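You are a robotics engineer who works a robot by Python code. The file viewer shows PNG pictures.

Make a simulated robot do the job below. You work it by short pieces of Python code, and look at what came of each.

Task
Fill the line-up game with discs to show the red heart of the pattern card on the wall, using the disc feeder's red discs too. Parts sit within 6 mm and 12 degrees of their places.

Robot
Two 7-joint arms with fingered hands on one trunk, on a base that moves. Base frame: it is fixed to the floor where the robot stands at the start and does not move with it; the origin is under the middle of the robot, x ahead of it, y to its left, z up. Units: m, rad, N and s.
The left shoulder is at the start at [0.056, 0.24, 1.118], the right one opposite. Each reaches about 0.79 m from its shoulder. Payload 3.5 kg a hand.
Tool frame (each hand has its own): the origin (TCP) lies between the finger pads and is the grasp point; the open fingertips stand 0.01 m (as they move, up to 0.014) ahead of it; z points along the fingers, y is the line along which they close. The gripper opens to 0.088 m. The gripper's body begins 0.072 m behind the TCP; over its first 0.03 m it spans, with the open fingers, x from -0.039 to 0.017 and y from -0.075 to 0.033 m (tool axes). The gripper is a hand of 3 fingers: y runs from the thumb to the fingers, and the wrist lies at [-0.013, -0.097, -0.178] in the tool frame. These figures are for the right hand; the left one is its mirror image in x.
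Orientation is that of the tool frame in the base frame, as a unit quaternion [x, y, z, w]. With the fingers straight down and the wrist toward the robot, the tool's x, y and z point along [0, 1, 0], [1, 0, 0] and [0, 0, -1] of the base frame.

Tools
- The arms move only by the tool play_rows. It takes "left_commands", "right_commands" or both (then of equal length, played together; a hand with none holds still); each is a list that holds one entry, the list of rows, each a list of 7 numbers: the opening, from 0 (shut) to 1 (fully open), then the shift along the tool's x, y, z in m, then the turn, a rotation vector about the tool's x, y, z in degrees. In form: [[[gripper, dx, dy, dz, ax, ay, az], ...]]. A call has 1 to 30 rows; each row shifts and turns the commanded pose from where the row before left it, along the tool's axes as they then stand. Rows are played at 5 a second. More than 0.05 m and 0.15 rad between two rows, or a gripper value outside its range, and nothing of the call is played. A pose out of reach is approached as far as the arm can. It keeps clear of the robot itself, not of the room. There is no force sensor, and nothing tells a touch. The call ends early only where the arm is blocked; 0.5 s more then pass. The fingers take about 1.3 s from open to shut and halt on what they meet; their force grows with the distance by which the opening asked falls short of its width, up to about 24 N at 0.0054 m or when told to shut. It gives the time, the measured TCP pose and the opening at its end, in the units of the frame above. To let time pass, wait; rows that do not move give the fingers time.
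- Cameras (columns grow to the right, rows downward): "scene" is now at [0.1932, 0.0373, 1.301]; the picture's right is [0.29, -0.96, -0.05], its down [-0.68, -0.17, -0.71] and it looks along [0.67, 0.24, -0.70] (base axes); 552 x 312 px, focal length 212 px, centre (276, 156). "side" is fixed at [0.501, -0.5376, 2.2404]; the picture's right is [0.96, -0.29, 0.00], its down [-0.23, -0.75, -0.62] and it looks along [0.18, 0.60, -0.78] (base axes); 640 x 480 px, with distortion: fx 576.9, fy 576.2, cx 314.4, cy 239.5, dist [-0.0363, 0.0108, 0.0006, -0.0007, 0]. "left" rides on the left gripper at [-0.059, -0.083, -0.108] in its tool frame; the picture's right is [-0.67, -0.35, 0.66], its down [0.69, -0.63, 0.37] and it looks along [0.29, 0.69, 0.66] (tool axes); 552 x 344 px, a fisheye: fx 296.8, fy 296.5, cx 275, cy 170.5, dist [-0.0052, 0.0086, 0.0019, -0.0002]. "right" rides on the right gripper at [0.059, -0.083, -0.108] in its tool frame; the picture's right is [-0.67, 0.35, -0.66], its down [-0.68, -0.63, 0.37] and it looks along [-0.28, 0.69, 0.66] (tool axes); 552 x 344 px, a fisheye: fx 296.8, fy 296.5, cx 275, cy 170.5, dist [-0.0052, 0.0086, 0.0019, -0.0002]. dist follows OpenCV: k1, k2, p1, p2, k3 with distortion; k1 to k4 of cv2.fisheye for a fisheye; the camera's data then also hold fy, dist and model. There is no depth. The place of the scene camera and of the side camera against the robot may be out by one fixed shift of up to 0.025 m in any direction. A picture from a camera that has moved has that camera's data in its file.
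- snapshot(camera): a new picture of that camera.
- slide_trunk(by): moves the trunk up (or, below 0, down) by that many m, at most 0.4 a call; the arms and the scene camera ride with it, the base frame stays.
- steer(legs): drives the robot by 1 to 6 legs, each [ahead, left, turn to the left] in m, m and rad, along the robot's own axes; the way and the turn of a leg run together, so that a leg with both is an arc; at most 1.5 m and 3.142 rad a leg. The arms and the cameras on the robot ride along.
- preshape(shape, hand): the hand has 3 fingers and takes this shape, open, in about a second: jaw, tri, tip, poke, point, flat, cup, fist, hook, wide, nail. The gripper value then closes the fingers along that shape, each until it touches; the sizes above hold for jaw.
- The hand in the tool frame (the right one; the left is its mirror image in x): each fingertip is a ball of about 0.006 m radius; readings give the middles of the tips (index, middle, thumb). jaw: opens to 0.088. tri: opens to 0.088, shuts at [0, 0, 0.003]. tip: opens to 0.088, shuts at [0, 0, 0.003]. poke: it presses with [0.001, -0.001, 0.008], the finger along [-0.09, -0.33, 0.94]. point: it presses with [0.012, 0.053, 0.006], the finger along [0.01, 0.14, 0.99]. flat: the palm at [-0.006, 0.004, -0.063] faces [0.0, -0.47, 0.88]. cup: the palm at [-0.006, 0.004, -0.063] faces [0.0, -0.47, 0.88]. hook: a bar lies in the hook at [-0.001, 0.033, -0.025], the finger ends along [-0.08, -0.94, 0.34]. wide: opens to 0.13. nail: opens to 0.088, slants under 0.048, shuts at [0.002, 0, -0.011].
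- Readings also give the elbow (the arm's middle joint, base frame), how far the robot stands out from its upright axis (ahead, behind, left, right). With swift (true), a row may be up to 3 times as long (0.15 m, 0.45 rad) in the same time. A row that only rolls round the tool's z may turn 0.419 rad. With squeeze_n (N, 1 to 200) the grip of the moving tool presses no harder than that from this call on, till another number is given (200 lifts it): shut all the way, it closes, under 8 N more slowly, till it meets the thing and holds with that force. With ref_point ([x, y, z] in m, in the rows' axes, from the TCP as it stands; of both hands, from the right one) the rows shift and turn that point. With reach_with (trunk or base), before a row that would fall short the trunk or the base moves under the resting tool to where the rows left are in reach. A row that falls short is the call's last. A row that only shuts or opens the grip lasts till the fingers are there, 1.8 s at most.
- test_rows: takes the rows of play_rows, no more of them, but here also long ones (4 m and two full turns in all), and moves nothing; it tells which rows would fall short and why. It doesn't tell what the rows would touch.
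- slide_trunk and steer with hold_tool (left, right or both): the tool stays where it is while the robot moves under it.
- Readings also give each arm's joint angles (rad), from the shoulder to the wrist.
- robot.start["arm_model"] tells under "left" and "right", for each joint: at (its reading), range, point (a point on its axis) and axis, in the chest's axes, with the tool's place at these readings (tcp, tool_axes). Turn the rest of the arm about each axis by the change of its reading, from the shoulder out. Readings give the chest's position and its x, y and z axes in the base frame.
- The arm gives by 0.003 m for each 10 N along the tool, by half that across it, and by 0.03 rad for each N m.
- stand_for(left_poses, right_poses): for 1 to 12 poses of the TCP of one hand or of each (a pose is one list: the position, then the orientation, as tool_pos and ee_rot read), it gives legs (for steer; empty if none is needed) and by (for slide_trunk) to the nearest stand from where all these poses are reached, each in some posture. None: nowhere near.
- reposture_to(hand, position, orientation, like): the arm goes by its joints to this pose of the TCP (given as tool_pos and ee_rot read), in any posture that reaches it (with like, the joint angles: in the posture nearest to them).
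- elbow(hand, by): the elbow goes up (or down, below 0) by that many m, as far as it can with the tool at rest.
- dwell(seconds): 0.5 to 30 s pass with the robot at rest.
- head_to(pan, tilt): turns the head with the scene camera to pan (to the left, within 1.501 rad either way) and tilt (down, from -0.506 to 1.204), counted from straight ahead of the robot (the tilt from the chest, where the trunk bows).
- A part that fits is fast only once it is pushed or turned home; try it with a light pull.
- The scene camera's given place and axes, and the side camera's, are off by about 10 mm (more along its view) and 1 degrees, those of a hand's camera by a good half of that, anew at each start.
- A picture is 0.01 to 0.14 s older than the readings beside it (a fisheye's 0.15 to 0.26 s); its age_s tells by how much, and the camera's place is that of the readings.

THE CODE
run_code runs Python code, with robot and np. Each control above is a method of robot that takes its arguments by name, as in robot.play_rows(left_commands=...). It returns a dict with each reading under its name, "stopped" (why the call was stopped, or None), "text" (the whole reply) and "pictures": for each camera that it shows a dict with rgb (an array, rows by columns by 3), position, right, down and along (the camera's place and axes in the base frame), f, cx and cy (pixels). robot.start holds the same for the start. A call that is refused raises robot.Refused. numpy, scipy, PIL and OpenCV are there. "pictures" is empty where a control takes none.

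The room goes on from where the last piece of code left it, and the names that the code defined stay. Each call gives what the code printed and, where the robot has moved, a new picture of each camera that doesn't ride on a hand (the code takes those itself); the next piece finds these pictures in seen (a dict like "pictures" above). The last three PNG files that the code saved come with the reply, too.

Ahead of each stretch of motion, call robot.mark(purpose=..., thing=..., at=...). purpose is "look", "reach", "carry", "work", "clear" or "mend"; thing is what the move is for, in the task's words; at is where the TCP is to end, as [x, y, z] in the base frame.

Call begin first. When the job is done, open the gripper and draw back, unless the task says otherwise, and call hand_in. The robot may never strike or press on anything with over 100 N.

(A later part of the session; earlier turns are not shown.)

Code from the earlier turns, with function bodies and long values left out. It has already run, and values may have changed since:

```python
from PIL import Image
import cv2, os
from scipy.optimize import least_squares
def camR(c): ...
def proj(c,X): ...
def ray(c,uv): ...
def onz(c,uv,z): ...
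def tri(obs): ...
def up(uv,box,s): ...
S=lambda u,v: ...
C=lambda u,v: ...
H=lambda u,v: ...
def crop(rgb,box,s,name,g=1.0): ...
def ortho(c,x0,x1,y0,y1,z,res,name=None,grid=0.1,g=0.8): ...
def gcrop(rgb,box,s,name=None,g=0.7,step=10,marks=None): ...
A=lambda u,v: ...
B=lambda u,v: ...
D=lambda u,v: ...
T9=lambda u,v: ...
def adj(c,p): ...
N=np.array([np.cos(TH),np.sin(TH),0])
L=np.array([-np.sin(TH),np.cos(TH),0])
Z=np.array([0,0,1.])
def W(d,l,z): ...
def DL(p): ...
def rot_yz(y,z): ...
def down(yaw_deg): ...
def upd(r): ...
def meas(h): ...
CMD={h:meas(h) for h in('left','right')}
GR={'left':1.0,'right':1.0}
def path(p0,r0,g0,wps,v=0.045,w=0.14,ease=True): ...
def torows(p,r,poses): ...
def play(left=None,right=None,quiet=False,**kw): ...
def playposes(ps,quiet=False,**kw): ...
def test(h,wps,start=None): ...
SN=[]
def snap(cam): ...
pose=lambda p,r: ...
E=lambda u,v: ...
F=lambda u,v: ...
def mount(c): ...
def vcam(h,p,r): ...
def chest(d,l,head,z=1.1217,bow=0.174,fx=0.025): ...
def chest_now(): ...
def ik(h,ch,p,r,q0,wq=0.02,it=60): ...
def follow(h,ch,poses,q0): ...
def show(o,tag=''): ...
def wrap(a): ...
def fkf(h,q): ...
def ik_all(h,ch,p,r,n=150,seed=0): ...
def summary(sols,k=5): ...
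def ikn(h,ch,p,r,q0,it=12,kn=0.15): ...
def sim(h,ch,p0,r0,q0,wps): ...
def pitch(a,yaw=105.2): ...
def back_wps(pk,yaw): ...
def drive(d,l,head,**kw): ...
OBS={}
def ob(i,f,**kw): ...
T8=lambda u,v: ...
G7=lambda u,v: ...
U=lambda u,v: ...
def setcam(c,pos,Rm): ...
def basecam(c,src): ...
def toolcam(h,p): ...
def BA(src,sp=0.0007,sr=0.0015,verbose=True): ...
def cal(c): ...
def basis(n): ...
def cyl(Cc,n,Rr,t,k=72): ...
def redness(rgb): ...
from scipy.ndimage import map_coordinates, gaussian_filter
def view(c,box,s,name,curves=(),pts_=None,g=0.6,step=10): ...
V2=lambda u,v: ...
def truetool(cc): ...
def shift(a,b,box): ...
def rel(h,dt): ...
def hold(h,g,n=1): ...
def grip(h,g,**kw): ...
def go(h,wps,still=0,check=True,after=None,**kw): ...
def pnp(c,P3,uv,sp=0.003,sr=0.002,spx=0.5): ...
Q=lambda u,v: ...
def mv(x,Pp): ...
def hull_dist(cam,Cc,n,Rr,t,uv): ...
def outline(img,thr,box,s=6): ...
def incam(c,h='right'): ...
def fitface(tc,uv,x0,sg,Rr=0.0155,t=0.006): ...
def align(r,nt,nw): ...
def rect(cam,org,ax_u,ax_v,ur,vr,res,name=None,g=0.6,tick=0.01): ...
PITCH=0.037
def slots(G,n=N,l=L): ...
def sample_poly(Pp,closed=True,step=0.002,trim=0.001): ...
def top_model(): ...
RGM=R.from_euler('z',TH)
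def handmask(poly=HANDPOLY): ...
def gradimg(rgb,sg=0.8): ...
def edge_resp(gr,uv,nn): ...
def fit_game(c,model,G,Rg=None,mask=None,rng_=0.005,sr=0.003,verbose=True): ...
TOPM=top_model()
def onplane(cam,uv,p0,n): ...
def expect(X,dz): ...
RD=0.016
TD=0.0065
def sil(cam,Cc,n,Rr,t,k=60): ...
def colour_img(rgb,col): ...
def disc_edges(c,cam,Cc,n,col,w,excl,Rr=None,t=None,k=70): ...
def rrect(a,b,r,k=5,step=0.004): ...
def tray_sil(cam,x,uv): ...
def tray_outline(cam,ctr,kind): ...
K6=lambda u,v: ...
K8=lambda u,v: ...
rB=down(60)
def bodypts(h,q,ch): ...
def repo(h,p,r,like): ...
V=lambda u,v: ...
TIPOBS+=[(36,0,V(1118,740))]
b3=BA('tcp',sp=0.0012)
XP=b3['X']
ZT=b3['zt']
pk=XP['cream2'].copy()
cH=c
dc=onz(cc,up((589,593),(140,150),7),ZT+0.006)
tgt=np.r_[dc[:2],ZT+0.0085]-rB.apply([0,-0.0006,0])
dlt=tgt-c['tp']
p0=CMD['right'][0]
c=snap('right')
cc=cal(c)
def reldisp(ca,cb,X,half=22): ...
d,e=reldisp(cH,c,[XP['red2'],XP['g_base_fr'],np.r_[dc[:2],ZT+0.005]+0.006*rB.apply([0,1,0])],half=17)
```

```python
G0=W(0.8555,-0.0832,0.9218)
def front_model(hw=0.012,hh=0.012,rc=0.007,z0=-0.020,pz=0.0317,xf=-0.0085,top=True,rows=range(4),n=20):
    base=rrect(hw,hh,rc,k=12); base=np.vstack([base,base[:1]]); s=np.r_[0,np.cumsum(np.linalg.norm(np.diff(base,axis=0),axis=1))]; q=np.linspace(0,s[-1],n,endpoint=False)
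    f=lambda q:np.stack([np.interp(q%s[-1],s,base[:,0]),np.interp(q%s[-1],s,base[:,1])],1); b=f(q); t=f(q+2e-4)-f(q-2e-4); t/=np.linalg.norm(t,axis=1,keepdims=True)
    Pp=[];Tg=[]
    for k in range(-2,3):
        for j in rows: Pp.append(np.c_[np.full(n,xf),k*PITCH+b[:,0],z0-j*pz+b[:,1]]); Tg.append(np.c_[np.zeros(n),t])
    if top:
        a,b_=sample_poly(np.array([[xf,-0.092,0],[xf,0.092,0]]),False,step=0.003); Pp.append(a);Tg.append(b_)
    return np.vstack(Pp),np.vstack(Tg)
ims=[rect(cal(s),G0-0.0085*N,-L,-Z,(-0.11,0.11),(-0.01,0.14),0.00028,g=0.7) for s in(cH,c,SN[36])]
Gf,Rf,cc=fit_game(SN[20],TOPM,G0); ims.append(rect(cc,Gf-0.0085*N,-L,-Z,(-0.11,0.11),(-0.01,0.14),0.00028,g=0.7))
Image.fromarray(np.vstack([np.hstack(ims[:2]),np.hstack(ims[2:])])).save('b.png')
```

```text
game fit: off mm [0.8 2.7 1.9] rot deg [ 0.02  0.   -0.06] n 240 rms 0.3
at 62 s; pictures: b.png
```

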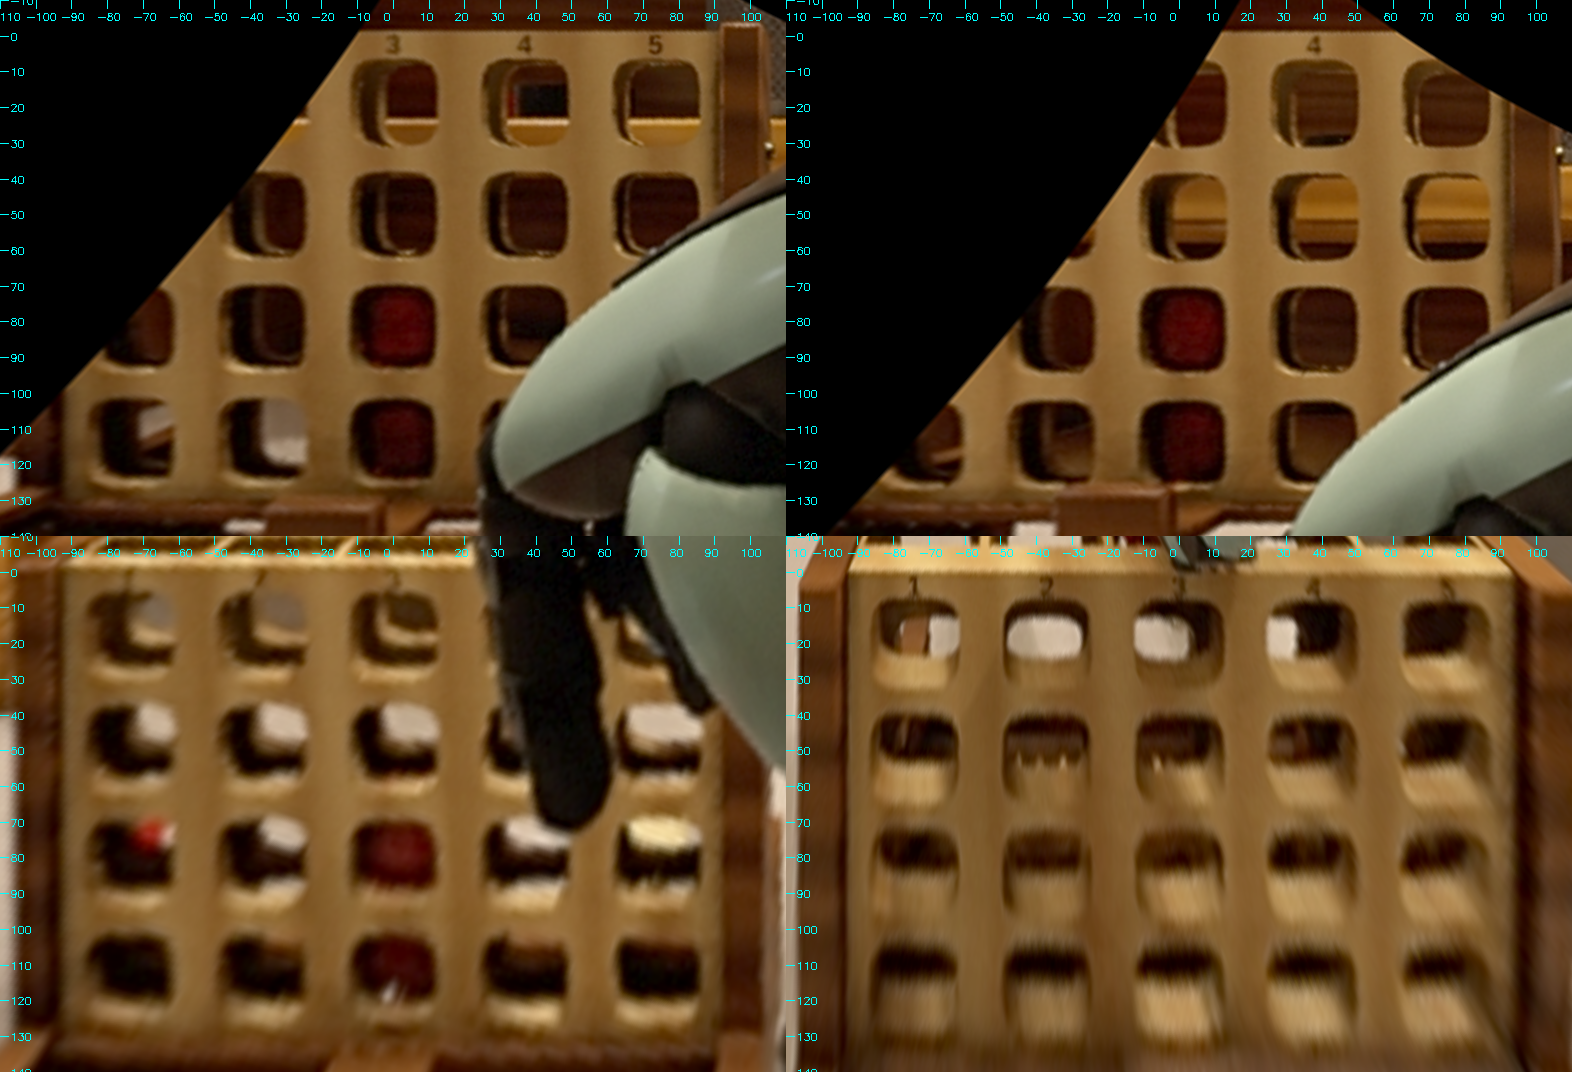

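```python
RD=0.015875; TD=0.00635
def front_for(c,G=None,hw=0.0122,hh=0.0122,rc=0.0075,z0=-0.0203,pz=0.03175,n=24):
    G=G0 if G is None else G
    cp=RGM.inv().apply(cal(c)['position']-G); Pm,Tm=front_model(hw,hh,rc,z0,pz,top=False,n=n)
    m=np.c_[np.zeros(len(Tm)),Tm[:,2],-Tm[:,1]]; v=Pm-cp; sl=(v*m).sum(1)/v[:,0]
    Pm=Pm.copy(); Pm[sl>0,0]=-0.0045; ok=np.abs(sl)>0.06
    Pm,Tm=Pm[ok],Tm[ok]
    if cp[2]<-0.002: a,b=sample_poly(np.array([[-0.0085,-0.092,0],[-0.0085,0.092,0]]),False,step=0.0025); Pm=np.vstack([Pm,a]); Tm=np.vstack([Tm,b])
    return Pm,Tm
HP2=np.array([(552,140),(500,160),(440,112),(375,95),(310,135),(262,180),(222,200),(218,275),(265,300),(330,290),(410,235),(468,330),(468,344),(552,344)],np.int32); HM2=handmask(HP2)
c38=c
for s in(SN[36],cH,c38):
    Gf,Rf,cc=fit_game(s,front_for(s),G0,mask=HM2); print('  tool in game frame',Rf.inv().apply(s['tp']-Gf)*1000,' with level game',(s['tp']-Gf)[2]*1000)
view(cc,(330,0,552,160),7,'a.png',pts_=Gf+Rf.apply(front_for(c38)[0]),g=0.7,step=20)
```

```text
game fit: off mm [0.4 0.3 2.3] rot deg [ 0.11  0.03 -0.01] n 263 rms 0.54
  tool in game frame [-135.4768 -108.1335   45.3453]  with level game 45.22238786402899
game fit: off mm [1.4 0.8 1.8] rot deg [ 0.02  0.01 -0.06] n 279 rms 0.39
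  tool in game frame [-132.3764 -108.4803 -141.9536]  with level game -141.98182575395256
game fit: off mm [ 0.5 -0.6  1.5] rot deg [ 0.02  0.   -0.07] n 241 rms 0.42
  tool in game frame [-132.0997 -106.7225 -173.9112]  with level game -173.9472483947525
at 62 s; pictures: a.png
```

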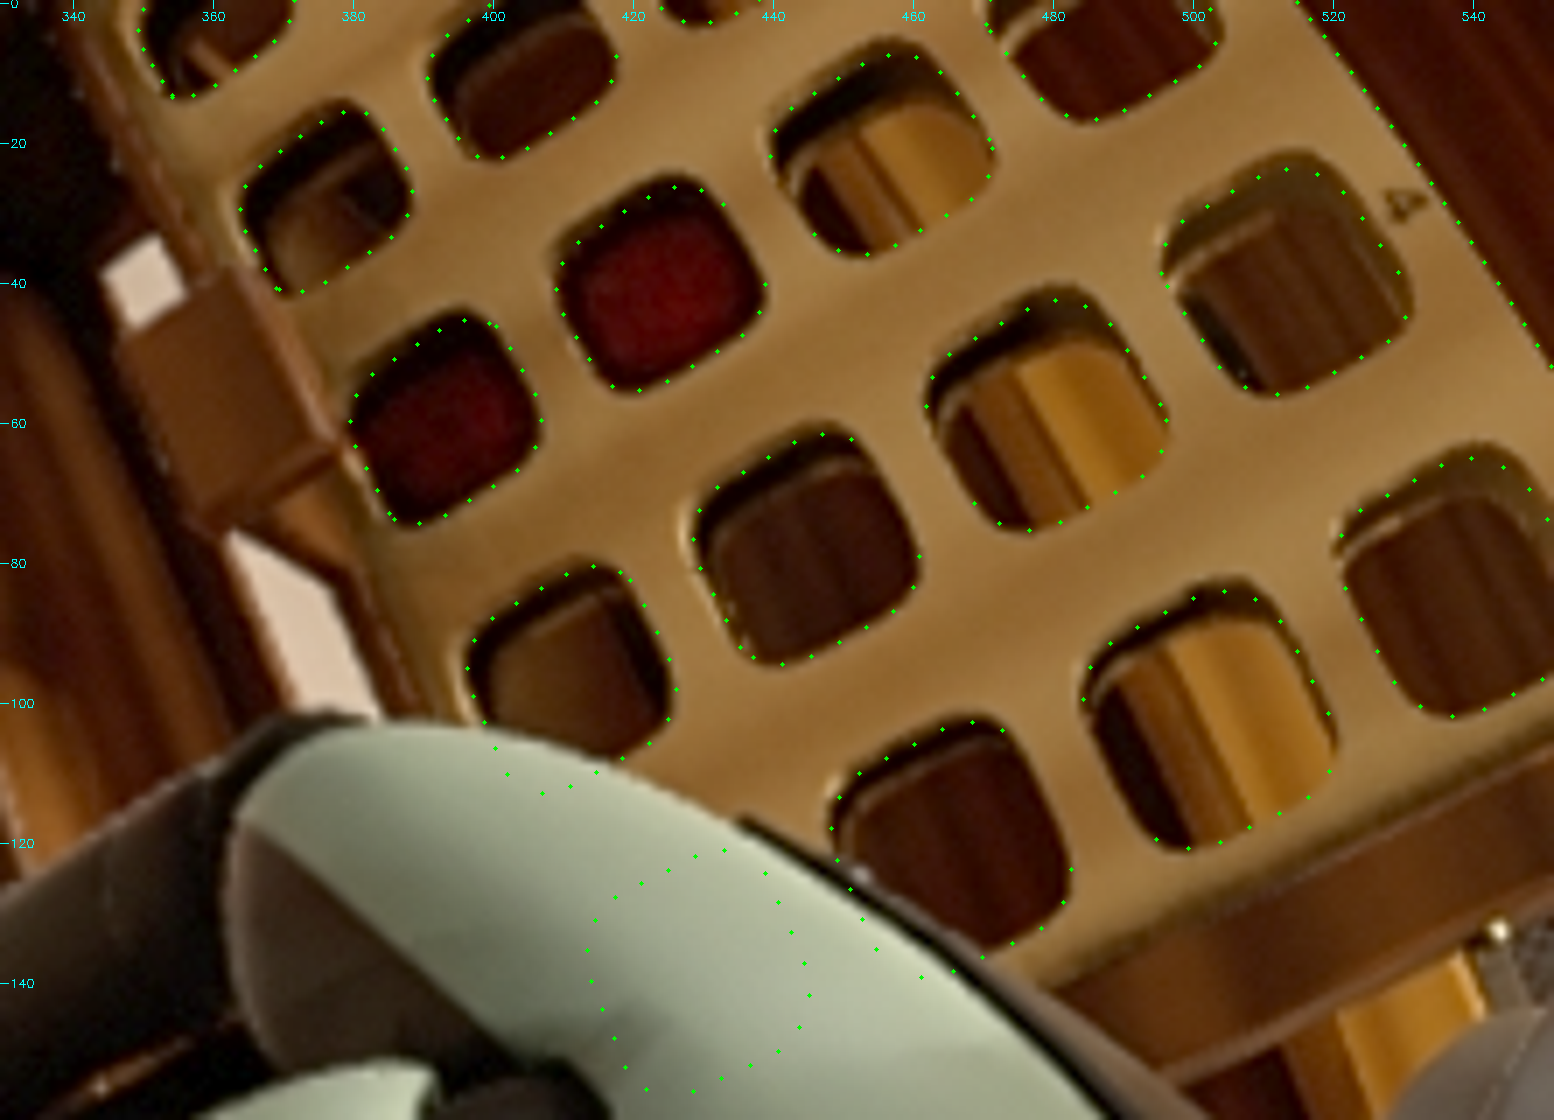

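```python
ZT=0.7405; G0=W(0.8560,-0.0830,0.9235)
p0=CMD['right'][0]+0.0022*Z
r=go('right',[(p0,rB,0.46)],after=0.0,squeeze_n=5)
c=snap('right'); print(c['tips']); a=view(cal(c),(200,160,320,290),6,None,g=0.5)
robot.mark(purpose='carry',thing='cream disc',at=W(0.85,-0.157,0.934).tolist())
r=go('right',[(p0+0.016*Z,rB,0.0,0.008),(p0+0.05*Z,rB,0.0,0.02)],still=1)
c=snap('right'); print(c['tips']); b=view(cal(c),(200,160,320,290),6,None,g=0.5); Image.fromarray(np.hstack([a,b])).save('a.png')
```

```text
right n 2 t 63.3 dlz [ 0.7221 -0.1904  0.7501] err mm [-1.   0.4  0.3] deg [-0.08  0.14  0.27] open 0.0298 j [ 1.21  1.22 -1.79  0.94 -0.39  0.81  1.32]
[[-0.0009  0.0207  0.003 ]
 [-0.0064 -0.0028 -0.0395]
 [ 0.0002 -0.023   0.0023]]
right n 5 t 64.8 dlz [ 0.7235 -0.1896  0.7999] err mm [0.3 1.2 0.1] deg [-0.08  0.14  0.27] open 0.007 j [ 1.33  1.33 -1.85  1.08 -0.46  0.81  1.43]
[[ 0.0008  0.008   0.0041]
 [-0.0064 -0.0028 -0.0395]
 [ 0.0001 -0.0105  0.0026]]
at 65 s; pictures: scene, side, a.png
```

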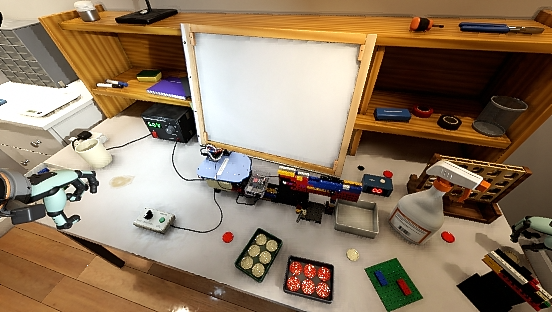

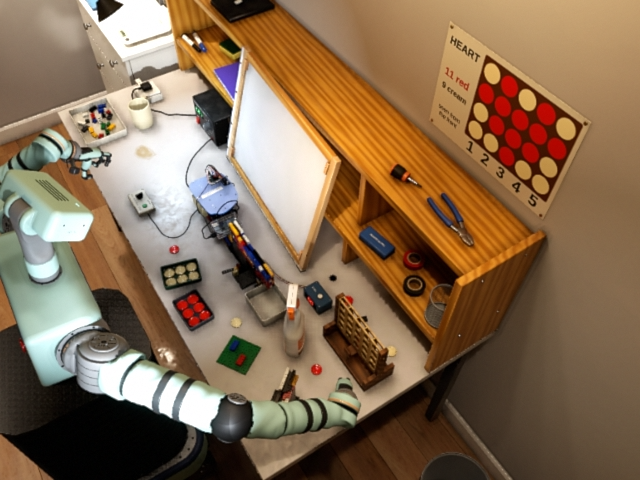

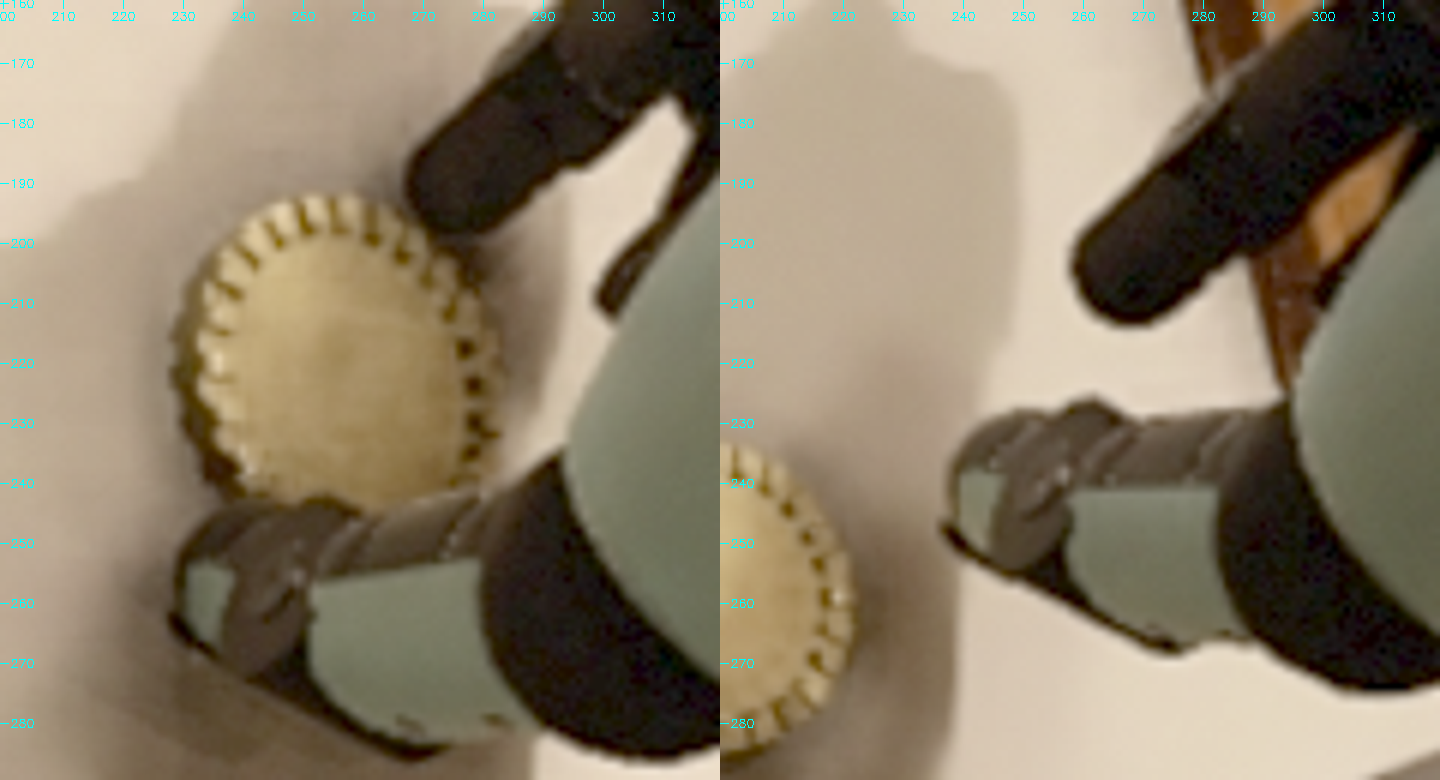

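```python
robot.mark(purpose='mend',thing='loose cream disc',at=[float(dc[0]),float(dc[1]),0.738])
cM=c
r=upd(robot.preshape(shape='nail',hand='right')); GR['right']=1.0
def find_flat(c,X,col,zt,excl=(),w=(5,3,2),cam=None):
    cam=cam or cal(c); x=np.array(X[:2],float)
    for ww in w:
        uv=disc_edges(c,cam,np.r_[x,zt+TD/2+0.0005],Z,col,ww,excl,RD,TD-0.002)
        s=least_squares(lambda x:hull_dist(cam,np.r_[x,zt+TD/2+0.0005],Z,RD,TD-0.002,uv),x,x_scale=0.001,loss='soft_l1',f_scale=0.5); x=s.x
    return np.r_[x,zt+TD/2],len(uv),float(np.median(np.abs(s.fun)))
dcs,n_,e=find_flat(cM,dc,'cream',ZT); print(DL(dcs),n_,e)
off=CMD['right'][0]-cM['tp']
tg=np.r_[dcs[:2],ZT+0.022]
r=go('right',[(tg+0.02*Z,rB,0.6,0.008),(tg,rB,0.48,0.008)],still=3)
c=snap('right'); print(c['tips']); cc=cal(c); Gf,Rf,_=fit_game(c,front_for(c),G0,mask=HM2); print('tool z in game frame',(c['tp']-Gf)[2]*1000)
view(cc,(190,150,340,300),8,'a.png',cyl(dcs,Z,RD,TD),pts_=c['tp']+c['tr'].apply(c['tips']),g=0.45)
rect(incam(c),np.zeros(3),np.array([0,1.,0]),np.array([0,0,1.]),(-0.07,0.07),(-0.06,0.02),0.00012,'b.png',g=0.45)
```

```text
[ 0.7238 -0.1895  0.7437] 3 0.5028481506023468
right n 8 t 67.6 dlz [ 0.7229 -0.1882  0.7626] err mm [-0.9  1.3  0.1] deg [-0.08  0.14  0.27] open 0.042 j [ 1.23  1.25 -1.8   0.98 -0.41  0.81  1.35]
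[[-0.0009  0.0276 -0.01  ]
 [-0.0081 -0.0027 -0.0395]
 [ 0.0003 -0.0278 -0.0115]]
game fit: off mm [-0.4  0.4  1. ] rot deg [ 0.09 -0.   -0.07] n 272 rms 0.4
tool z in game frame -161.85929685813204
at 68 s; pictures: scene, side, a.png, b.png
```

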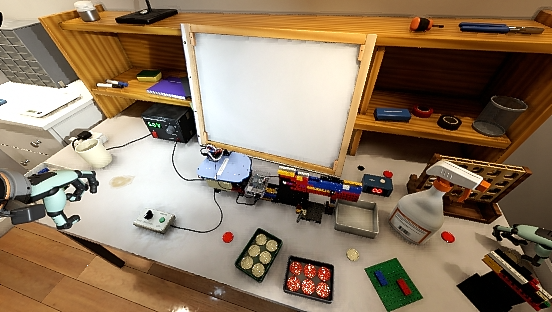

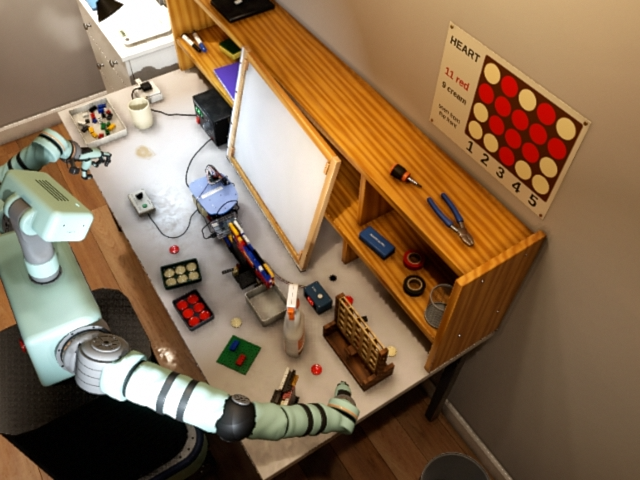

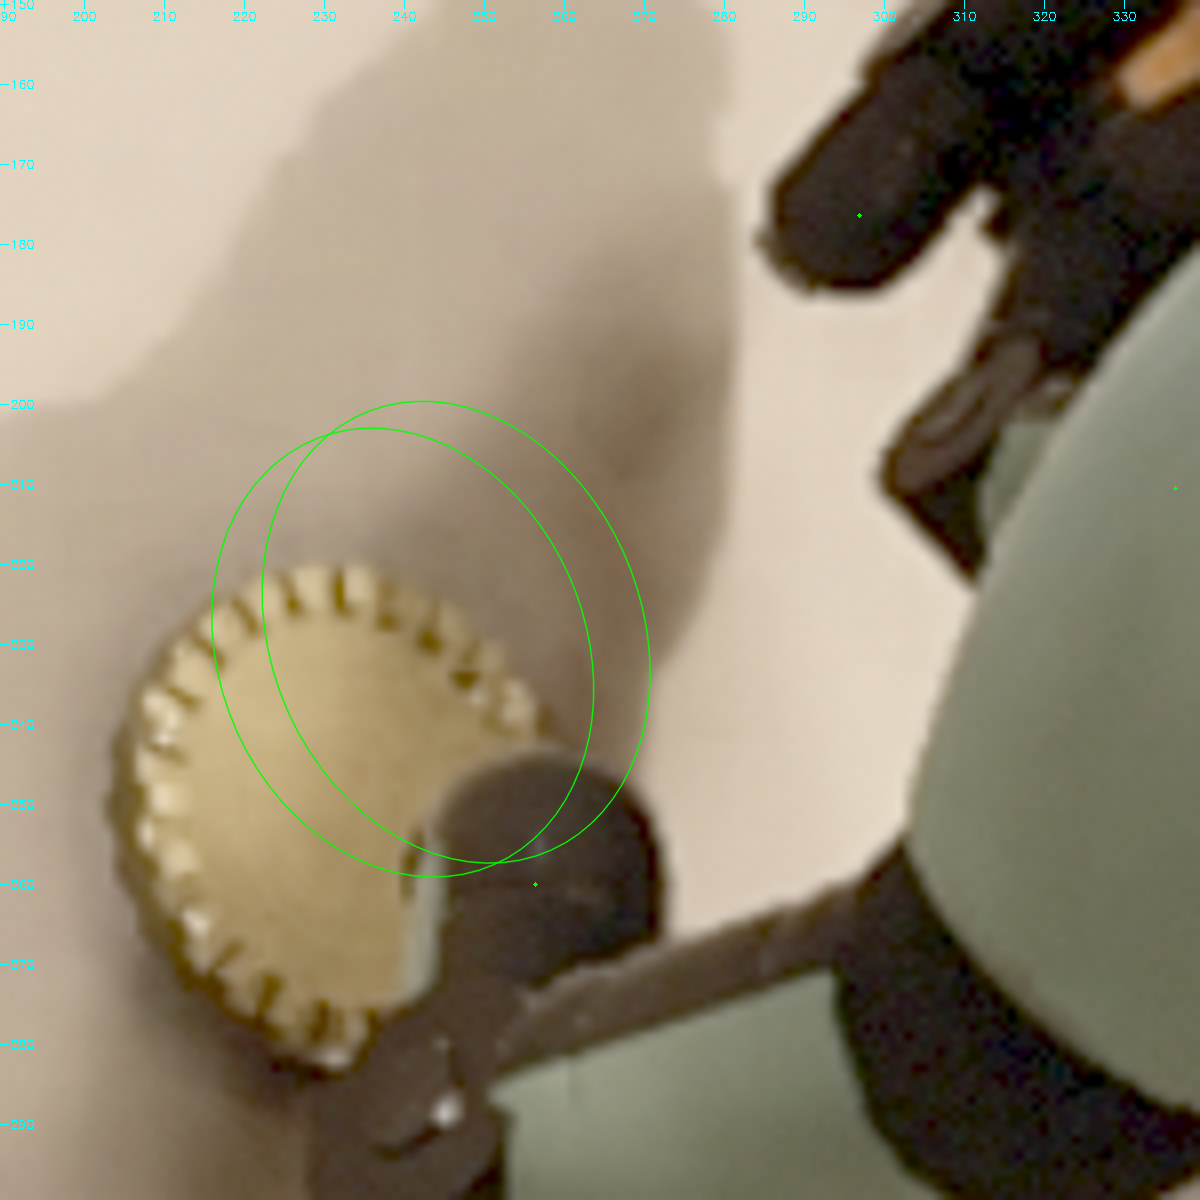

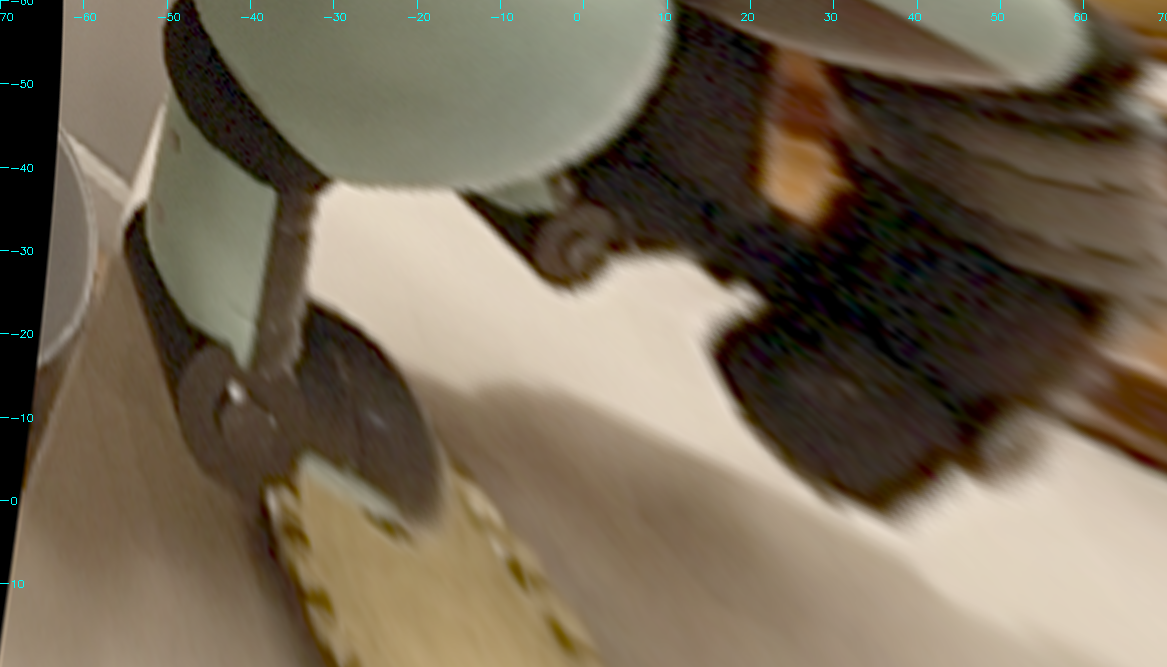

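```python
c41=c
dc2=onz(cc,up((335,820),(190,150),8),ZT+TD); print(DL(dc2))
ims=[rect(cc,dc2,-L,-N,(-0.022,0.022),(-0.022,0.022),0.00008,g=0.7,tick=0.005),rect(cal(cH),np.r_[dc[:2],ZT+TD],-L,-N,(-0.022,0.022),(-0.022,0.022),0.00008,g=0.7,tick=0.005),rect(cal(c38),np.r_[XP['red2'][:2],ZT+TD],-L,-N,(-0.022,0.022),(-0.022,0.022),0.00008,g=0.7,tick=0.005)]
Image.fromarray(np.hstack(ims)).save('a.png')
def lum(c,col):
    f=c['rgb'].astype(np.float32); return np.log((f[...,0] if col=='red' else f.mean(2))+20)
th=np.linspace(0,2*np.pi,240,endpoint=False)
im=lum(cH,'cream'); best=[]
for k in range(20,33):
    b=(0,)
    for dx in np.arange(-0.002,0.0021,0.0004):
        for dy in np.arange(-0.002,0.0021,0.0004):
            uv=proj(cal(cH),np.r_[dc[:2],ZT+TD]+[dx,dy,0]+0.014*np.c_[np.cos(th),np.sin(th),0*th]); v=map_coordinates(im,[uv[:,1],uv[:,0]],order=1)
            b=max(b,(abs((v*np.exp(1j*k*th)).mean()),dx,dy))
    print(k,np.round(b,4))
```

```text
[ 0.7102 -0.2007  0.7469]
20 [ 0.0499 -0.0012 -0.0016]
21 [ 0.0654 -0.002  -0.0016]
22 [ 0.0693 -0.002  -0.0012]
23 [ 0.0798 -0.002   0.    ]
24 [ 0.0893 -0.0008 -0.0008]
25 [ 0.0708 -0.0008 -0.0012]
26 [ 0.0558 -0.0008 -0.0016]
27 [ 0.0399 -0.002  -0.0012]
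28 [ 0.0339 -0.002  -0.0004]
29 [ 0.0266 -0.002   0.0004]
30 [ 0.0157 -0.002   0.0012]
31 [ 0.0134 -0.002  -0.0004]
32 [ 0.0129 -0.0012  0.0008]
at 68 s; pictures: a.png
```

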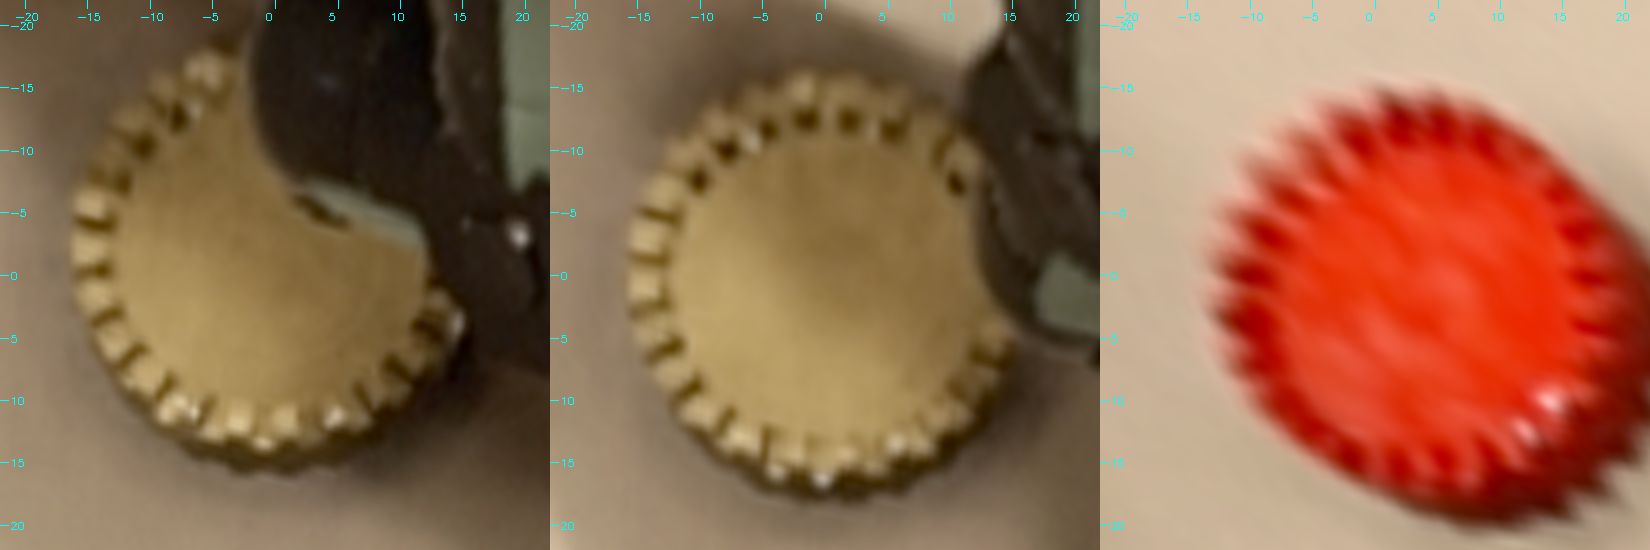

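```python
dc2=W(0.7124,-0.2004,ZT+TD/2)
dlt=dc2-c['tp']; dlt[2]=-0.0256; p0=CMD['right'][0]
r=go('right',[(p0+dlt*[1,1,0.15],rB,0.48,0.008),(p0+dlt+0.006*Z,rB,0.48,0.008),(p0+dlt,rB,0.48,0.003)],still=2)
c=snap('right'); print(c['tips']); cc=cal(c); Gf,Rf,_=fit_game(c,front_for(c),G0,mask=HM2); print('tool z in game frame',(c['tp']-Gf)[2]*1000)
view(cc,(200,150,340,300),8,'a.png',cyl(dc2,Z,RD,TD),pts_=c['tp']+c['tr'].apply(c['tips']),g=0.45)
```

```text
right n 9 t 69.5 dlz [ 0.713  -0.2019  0.7369] err mm [-0.3 -0.2 -0. ] deg [-0.08  0.14  0.27] open 0.042 j [ 1.15  1.21 -1.76  0.9  -0.38  0.84  1.27]
[[-0.0009  0.0276 -0.01  ]
 [-0.0071 -0.0029 -0.0391]
 [ 0.0003 -0.0278 -0.0115]]
game fit: off mm [-0.3 -1.5 -0.3] rot deg [ 0.17 -0.   -0.03] n 218 rms 0.44
tool z in game frame -186.2714745871158
at 70 s; pictures: scene, side, a.png
```

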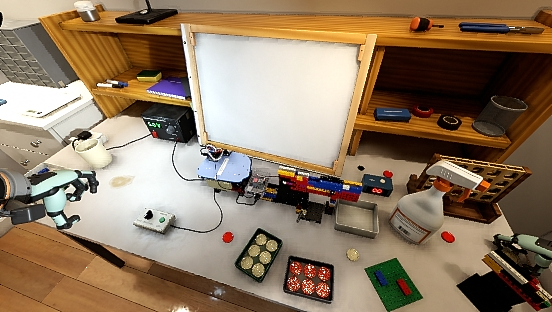

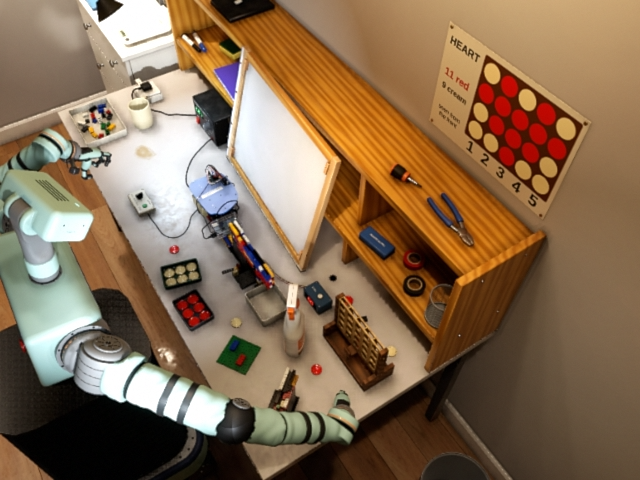

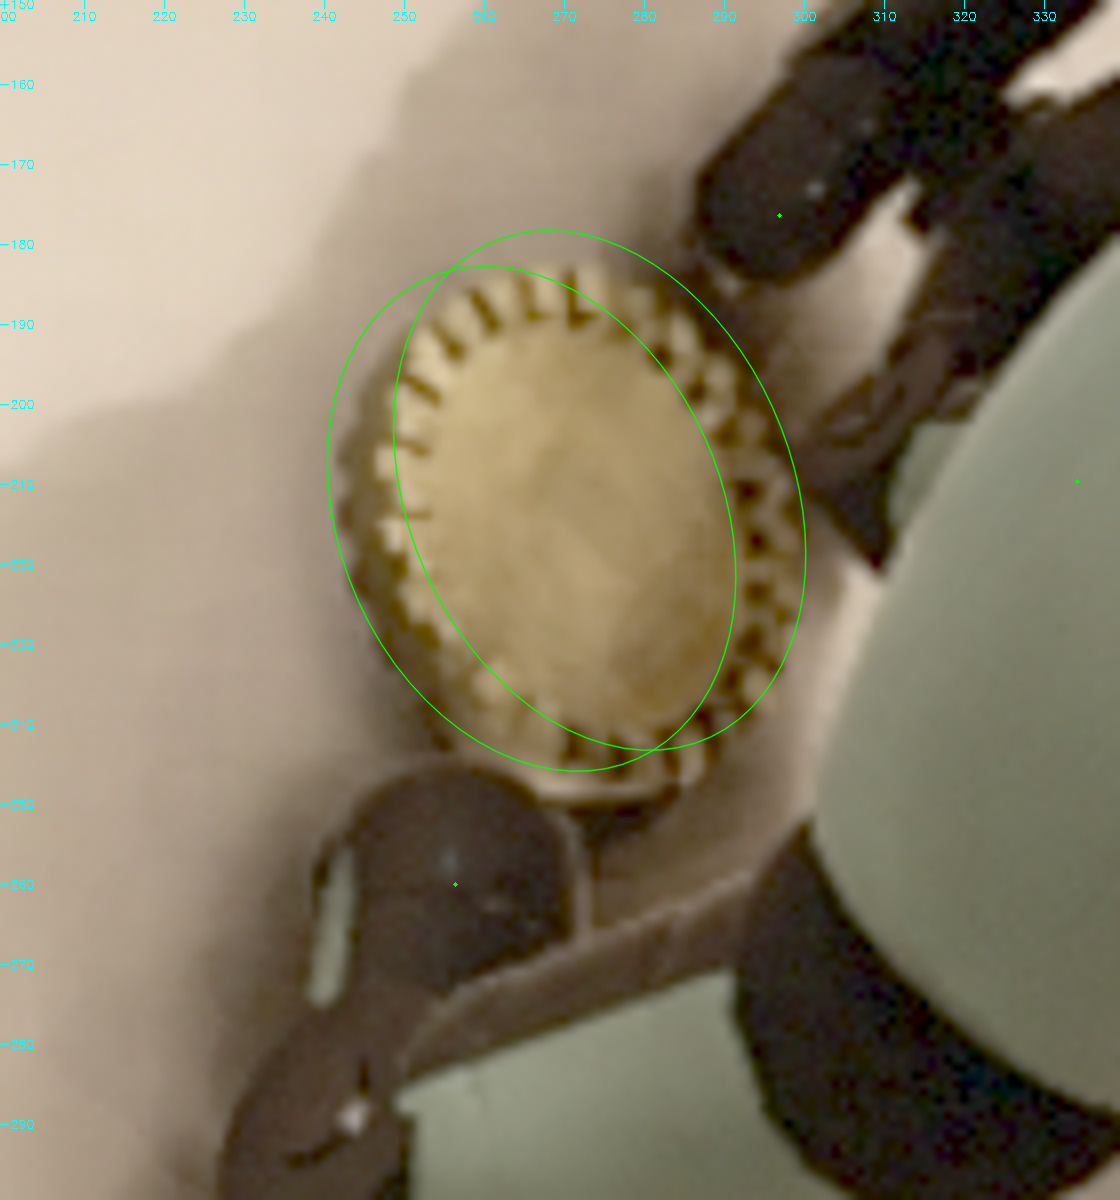

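```python
c42=c; p0=CMD['right'][0]
r=grip('right',0.0,squeeze_n=5)
c=snap('right'); c43=c; print(c['tips']); a=view(cal(c),(215,155,335,285),6,None,g=0.5)
robot.mark(purpose='carry',thing='cream disc',at=W(0.862,-0.157,0.934).tolist())
r=go('right',[(p0+0.016*Z,rB,0.0,0.008),(p0+0.05*Z,rB,0.0,0.02)],still=1)
c=snap('right'); print(c['tips']); b=view(cal(c),(215,155,335,285),6,None,g=0.5); Image.fromarray(np.hstack([a,b])).save('a.png')
```

```text
right n 1 t 71.0 dlz [ 0.7119 -0.2014  0.7381] err mm [-1.4  0.3  1.2] deg [-0.08  0.14  0.27] open 0.0257 j [ 1.15  1.21 -1.76  0.9  -0.38  0.84  1.27]
[[ 0.0016  0.0179 -0.0099]
 [-0.0077 -0.003  -0.0437]
 [ 0.0011 -0.0205 -0.0113]]
right n 5 t 72.4 dlz [ 0.7131 -0.2023  0.7864] err mm [-0.2 -0.7 -0.5] deg [-0.08  0.14  0.27] open 0.0248 j [ 1.29  1.32 -1.85  1.05 -0.41  0.82  1.35]
[[ 0.0016  0.0179 -0.0099]
 [-0.0074 -0.0032 -0.0469]
 [ 0.0011 -0.0205 -0.0113]]
at 72 s; pictures: scene, side, a.png
```

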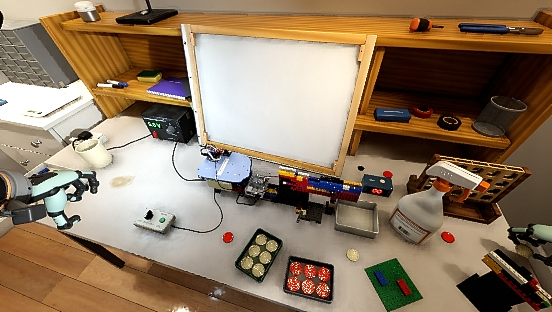

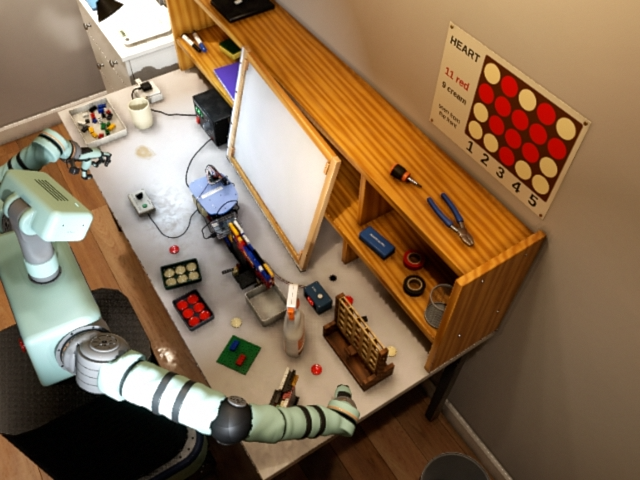

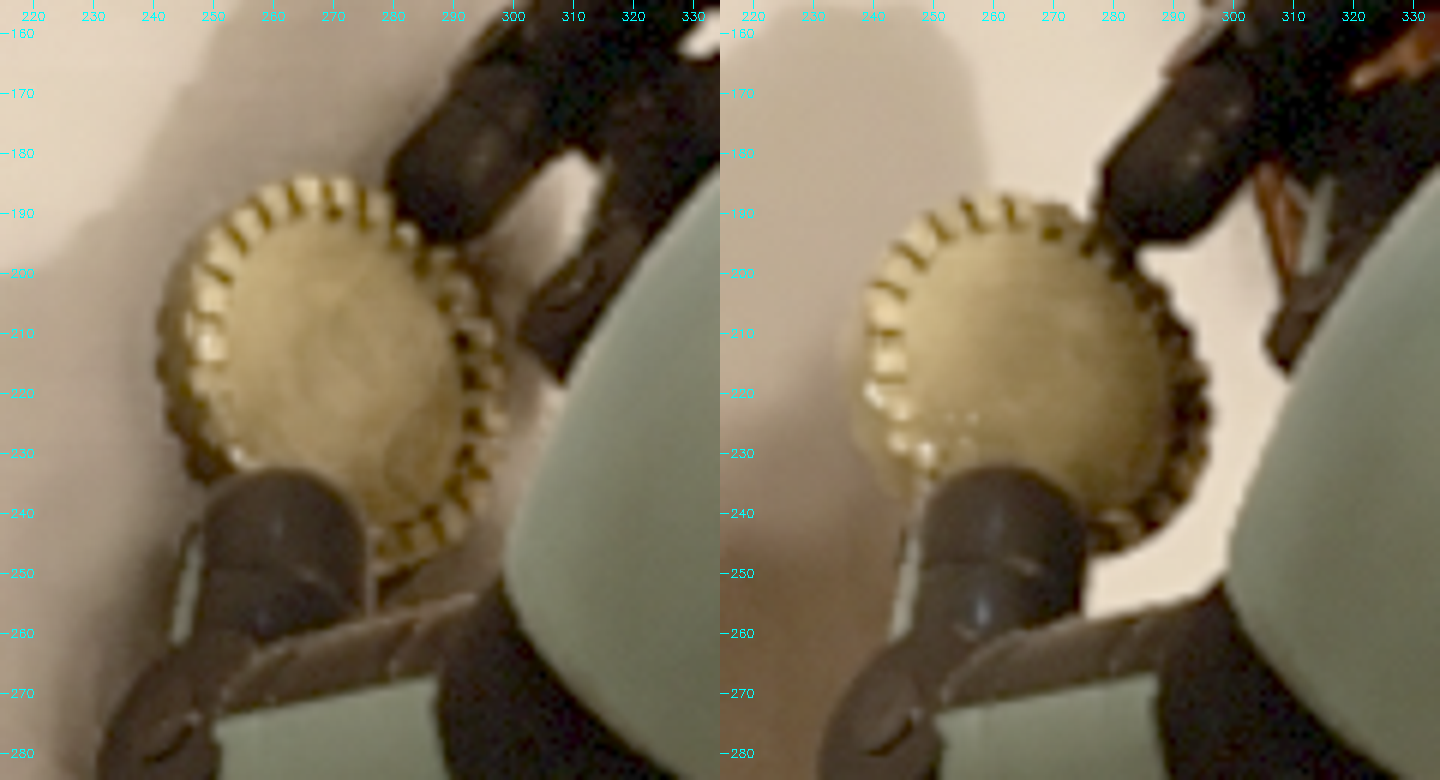

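```python
c44=c
upd(robot.dwell(seconds=0.5)); c=snap('right'); c45=c; print(shift(c44,c45,(238,183,300,232)),c['tips'])
gcrop(c['rgb'],(228,170,312,262),13,'a.png',0.7); gcrop(c43['rgb'],(228,170,312,262),13,'b.png',0.7)
```

```text
[-0.003   0.0172] [[ 0.0016  0.0179 -0.0099]
 [-0.0074 -0.0032 -0.0469]
 [ 0.0011 -0.0205 -0.0113]]
at 73 s; pictures: scene, side, a.png, b.png
```

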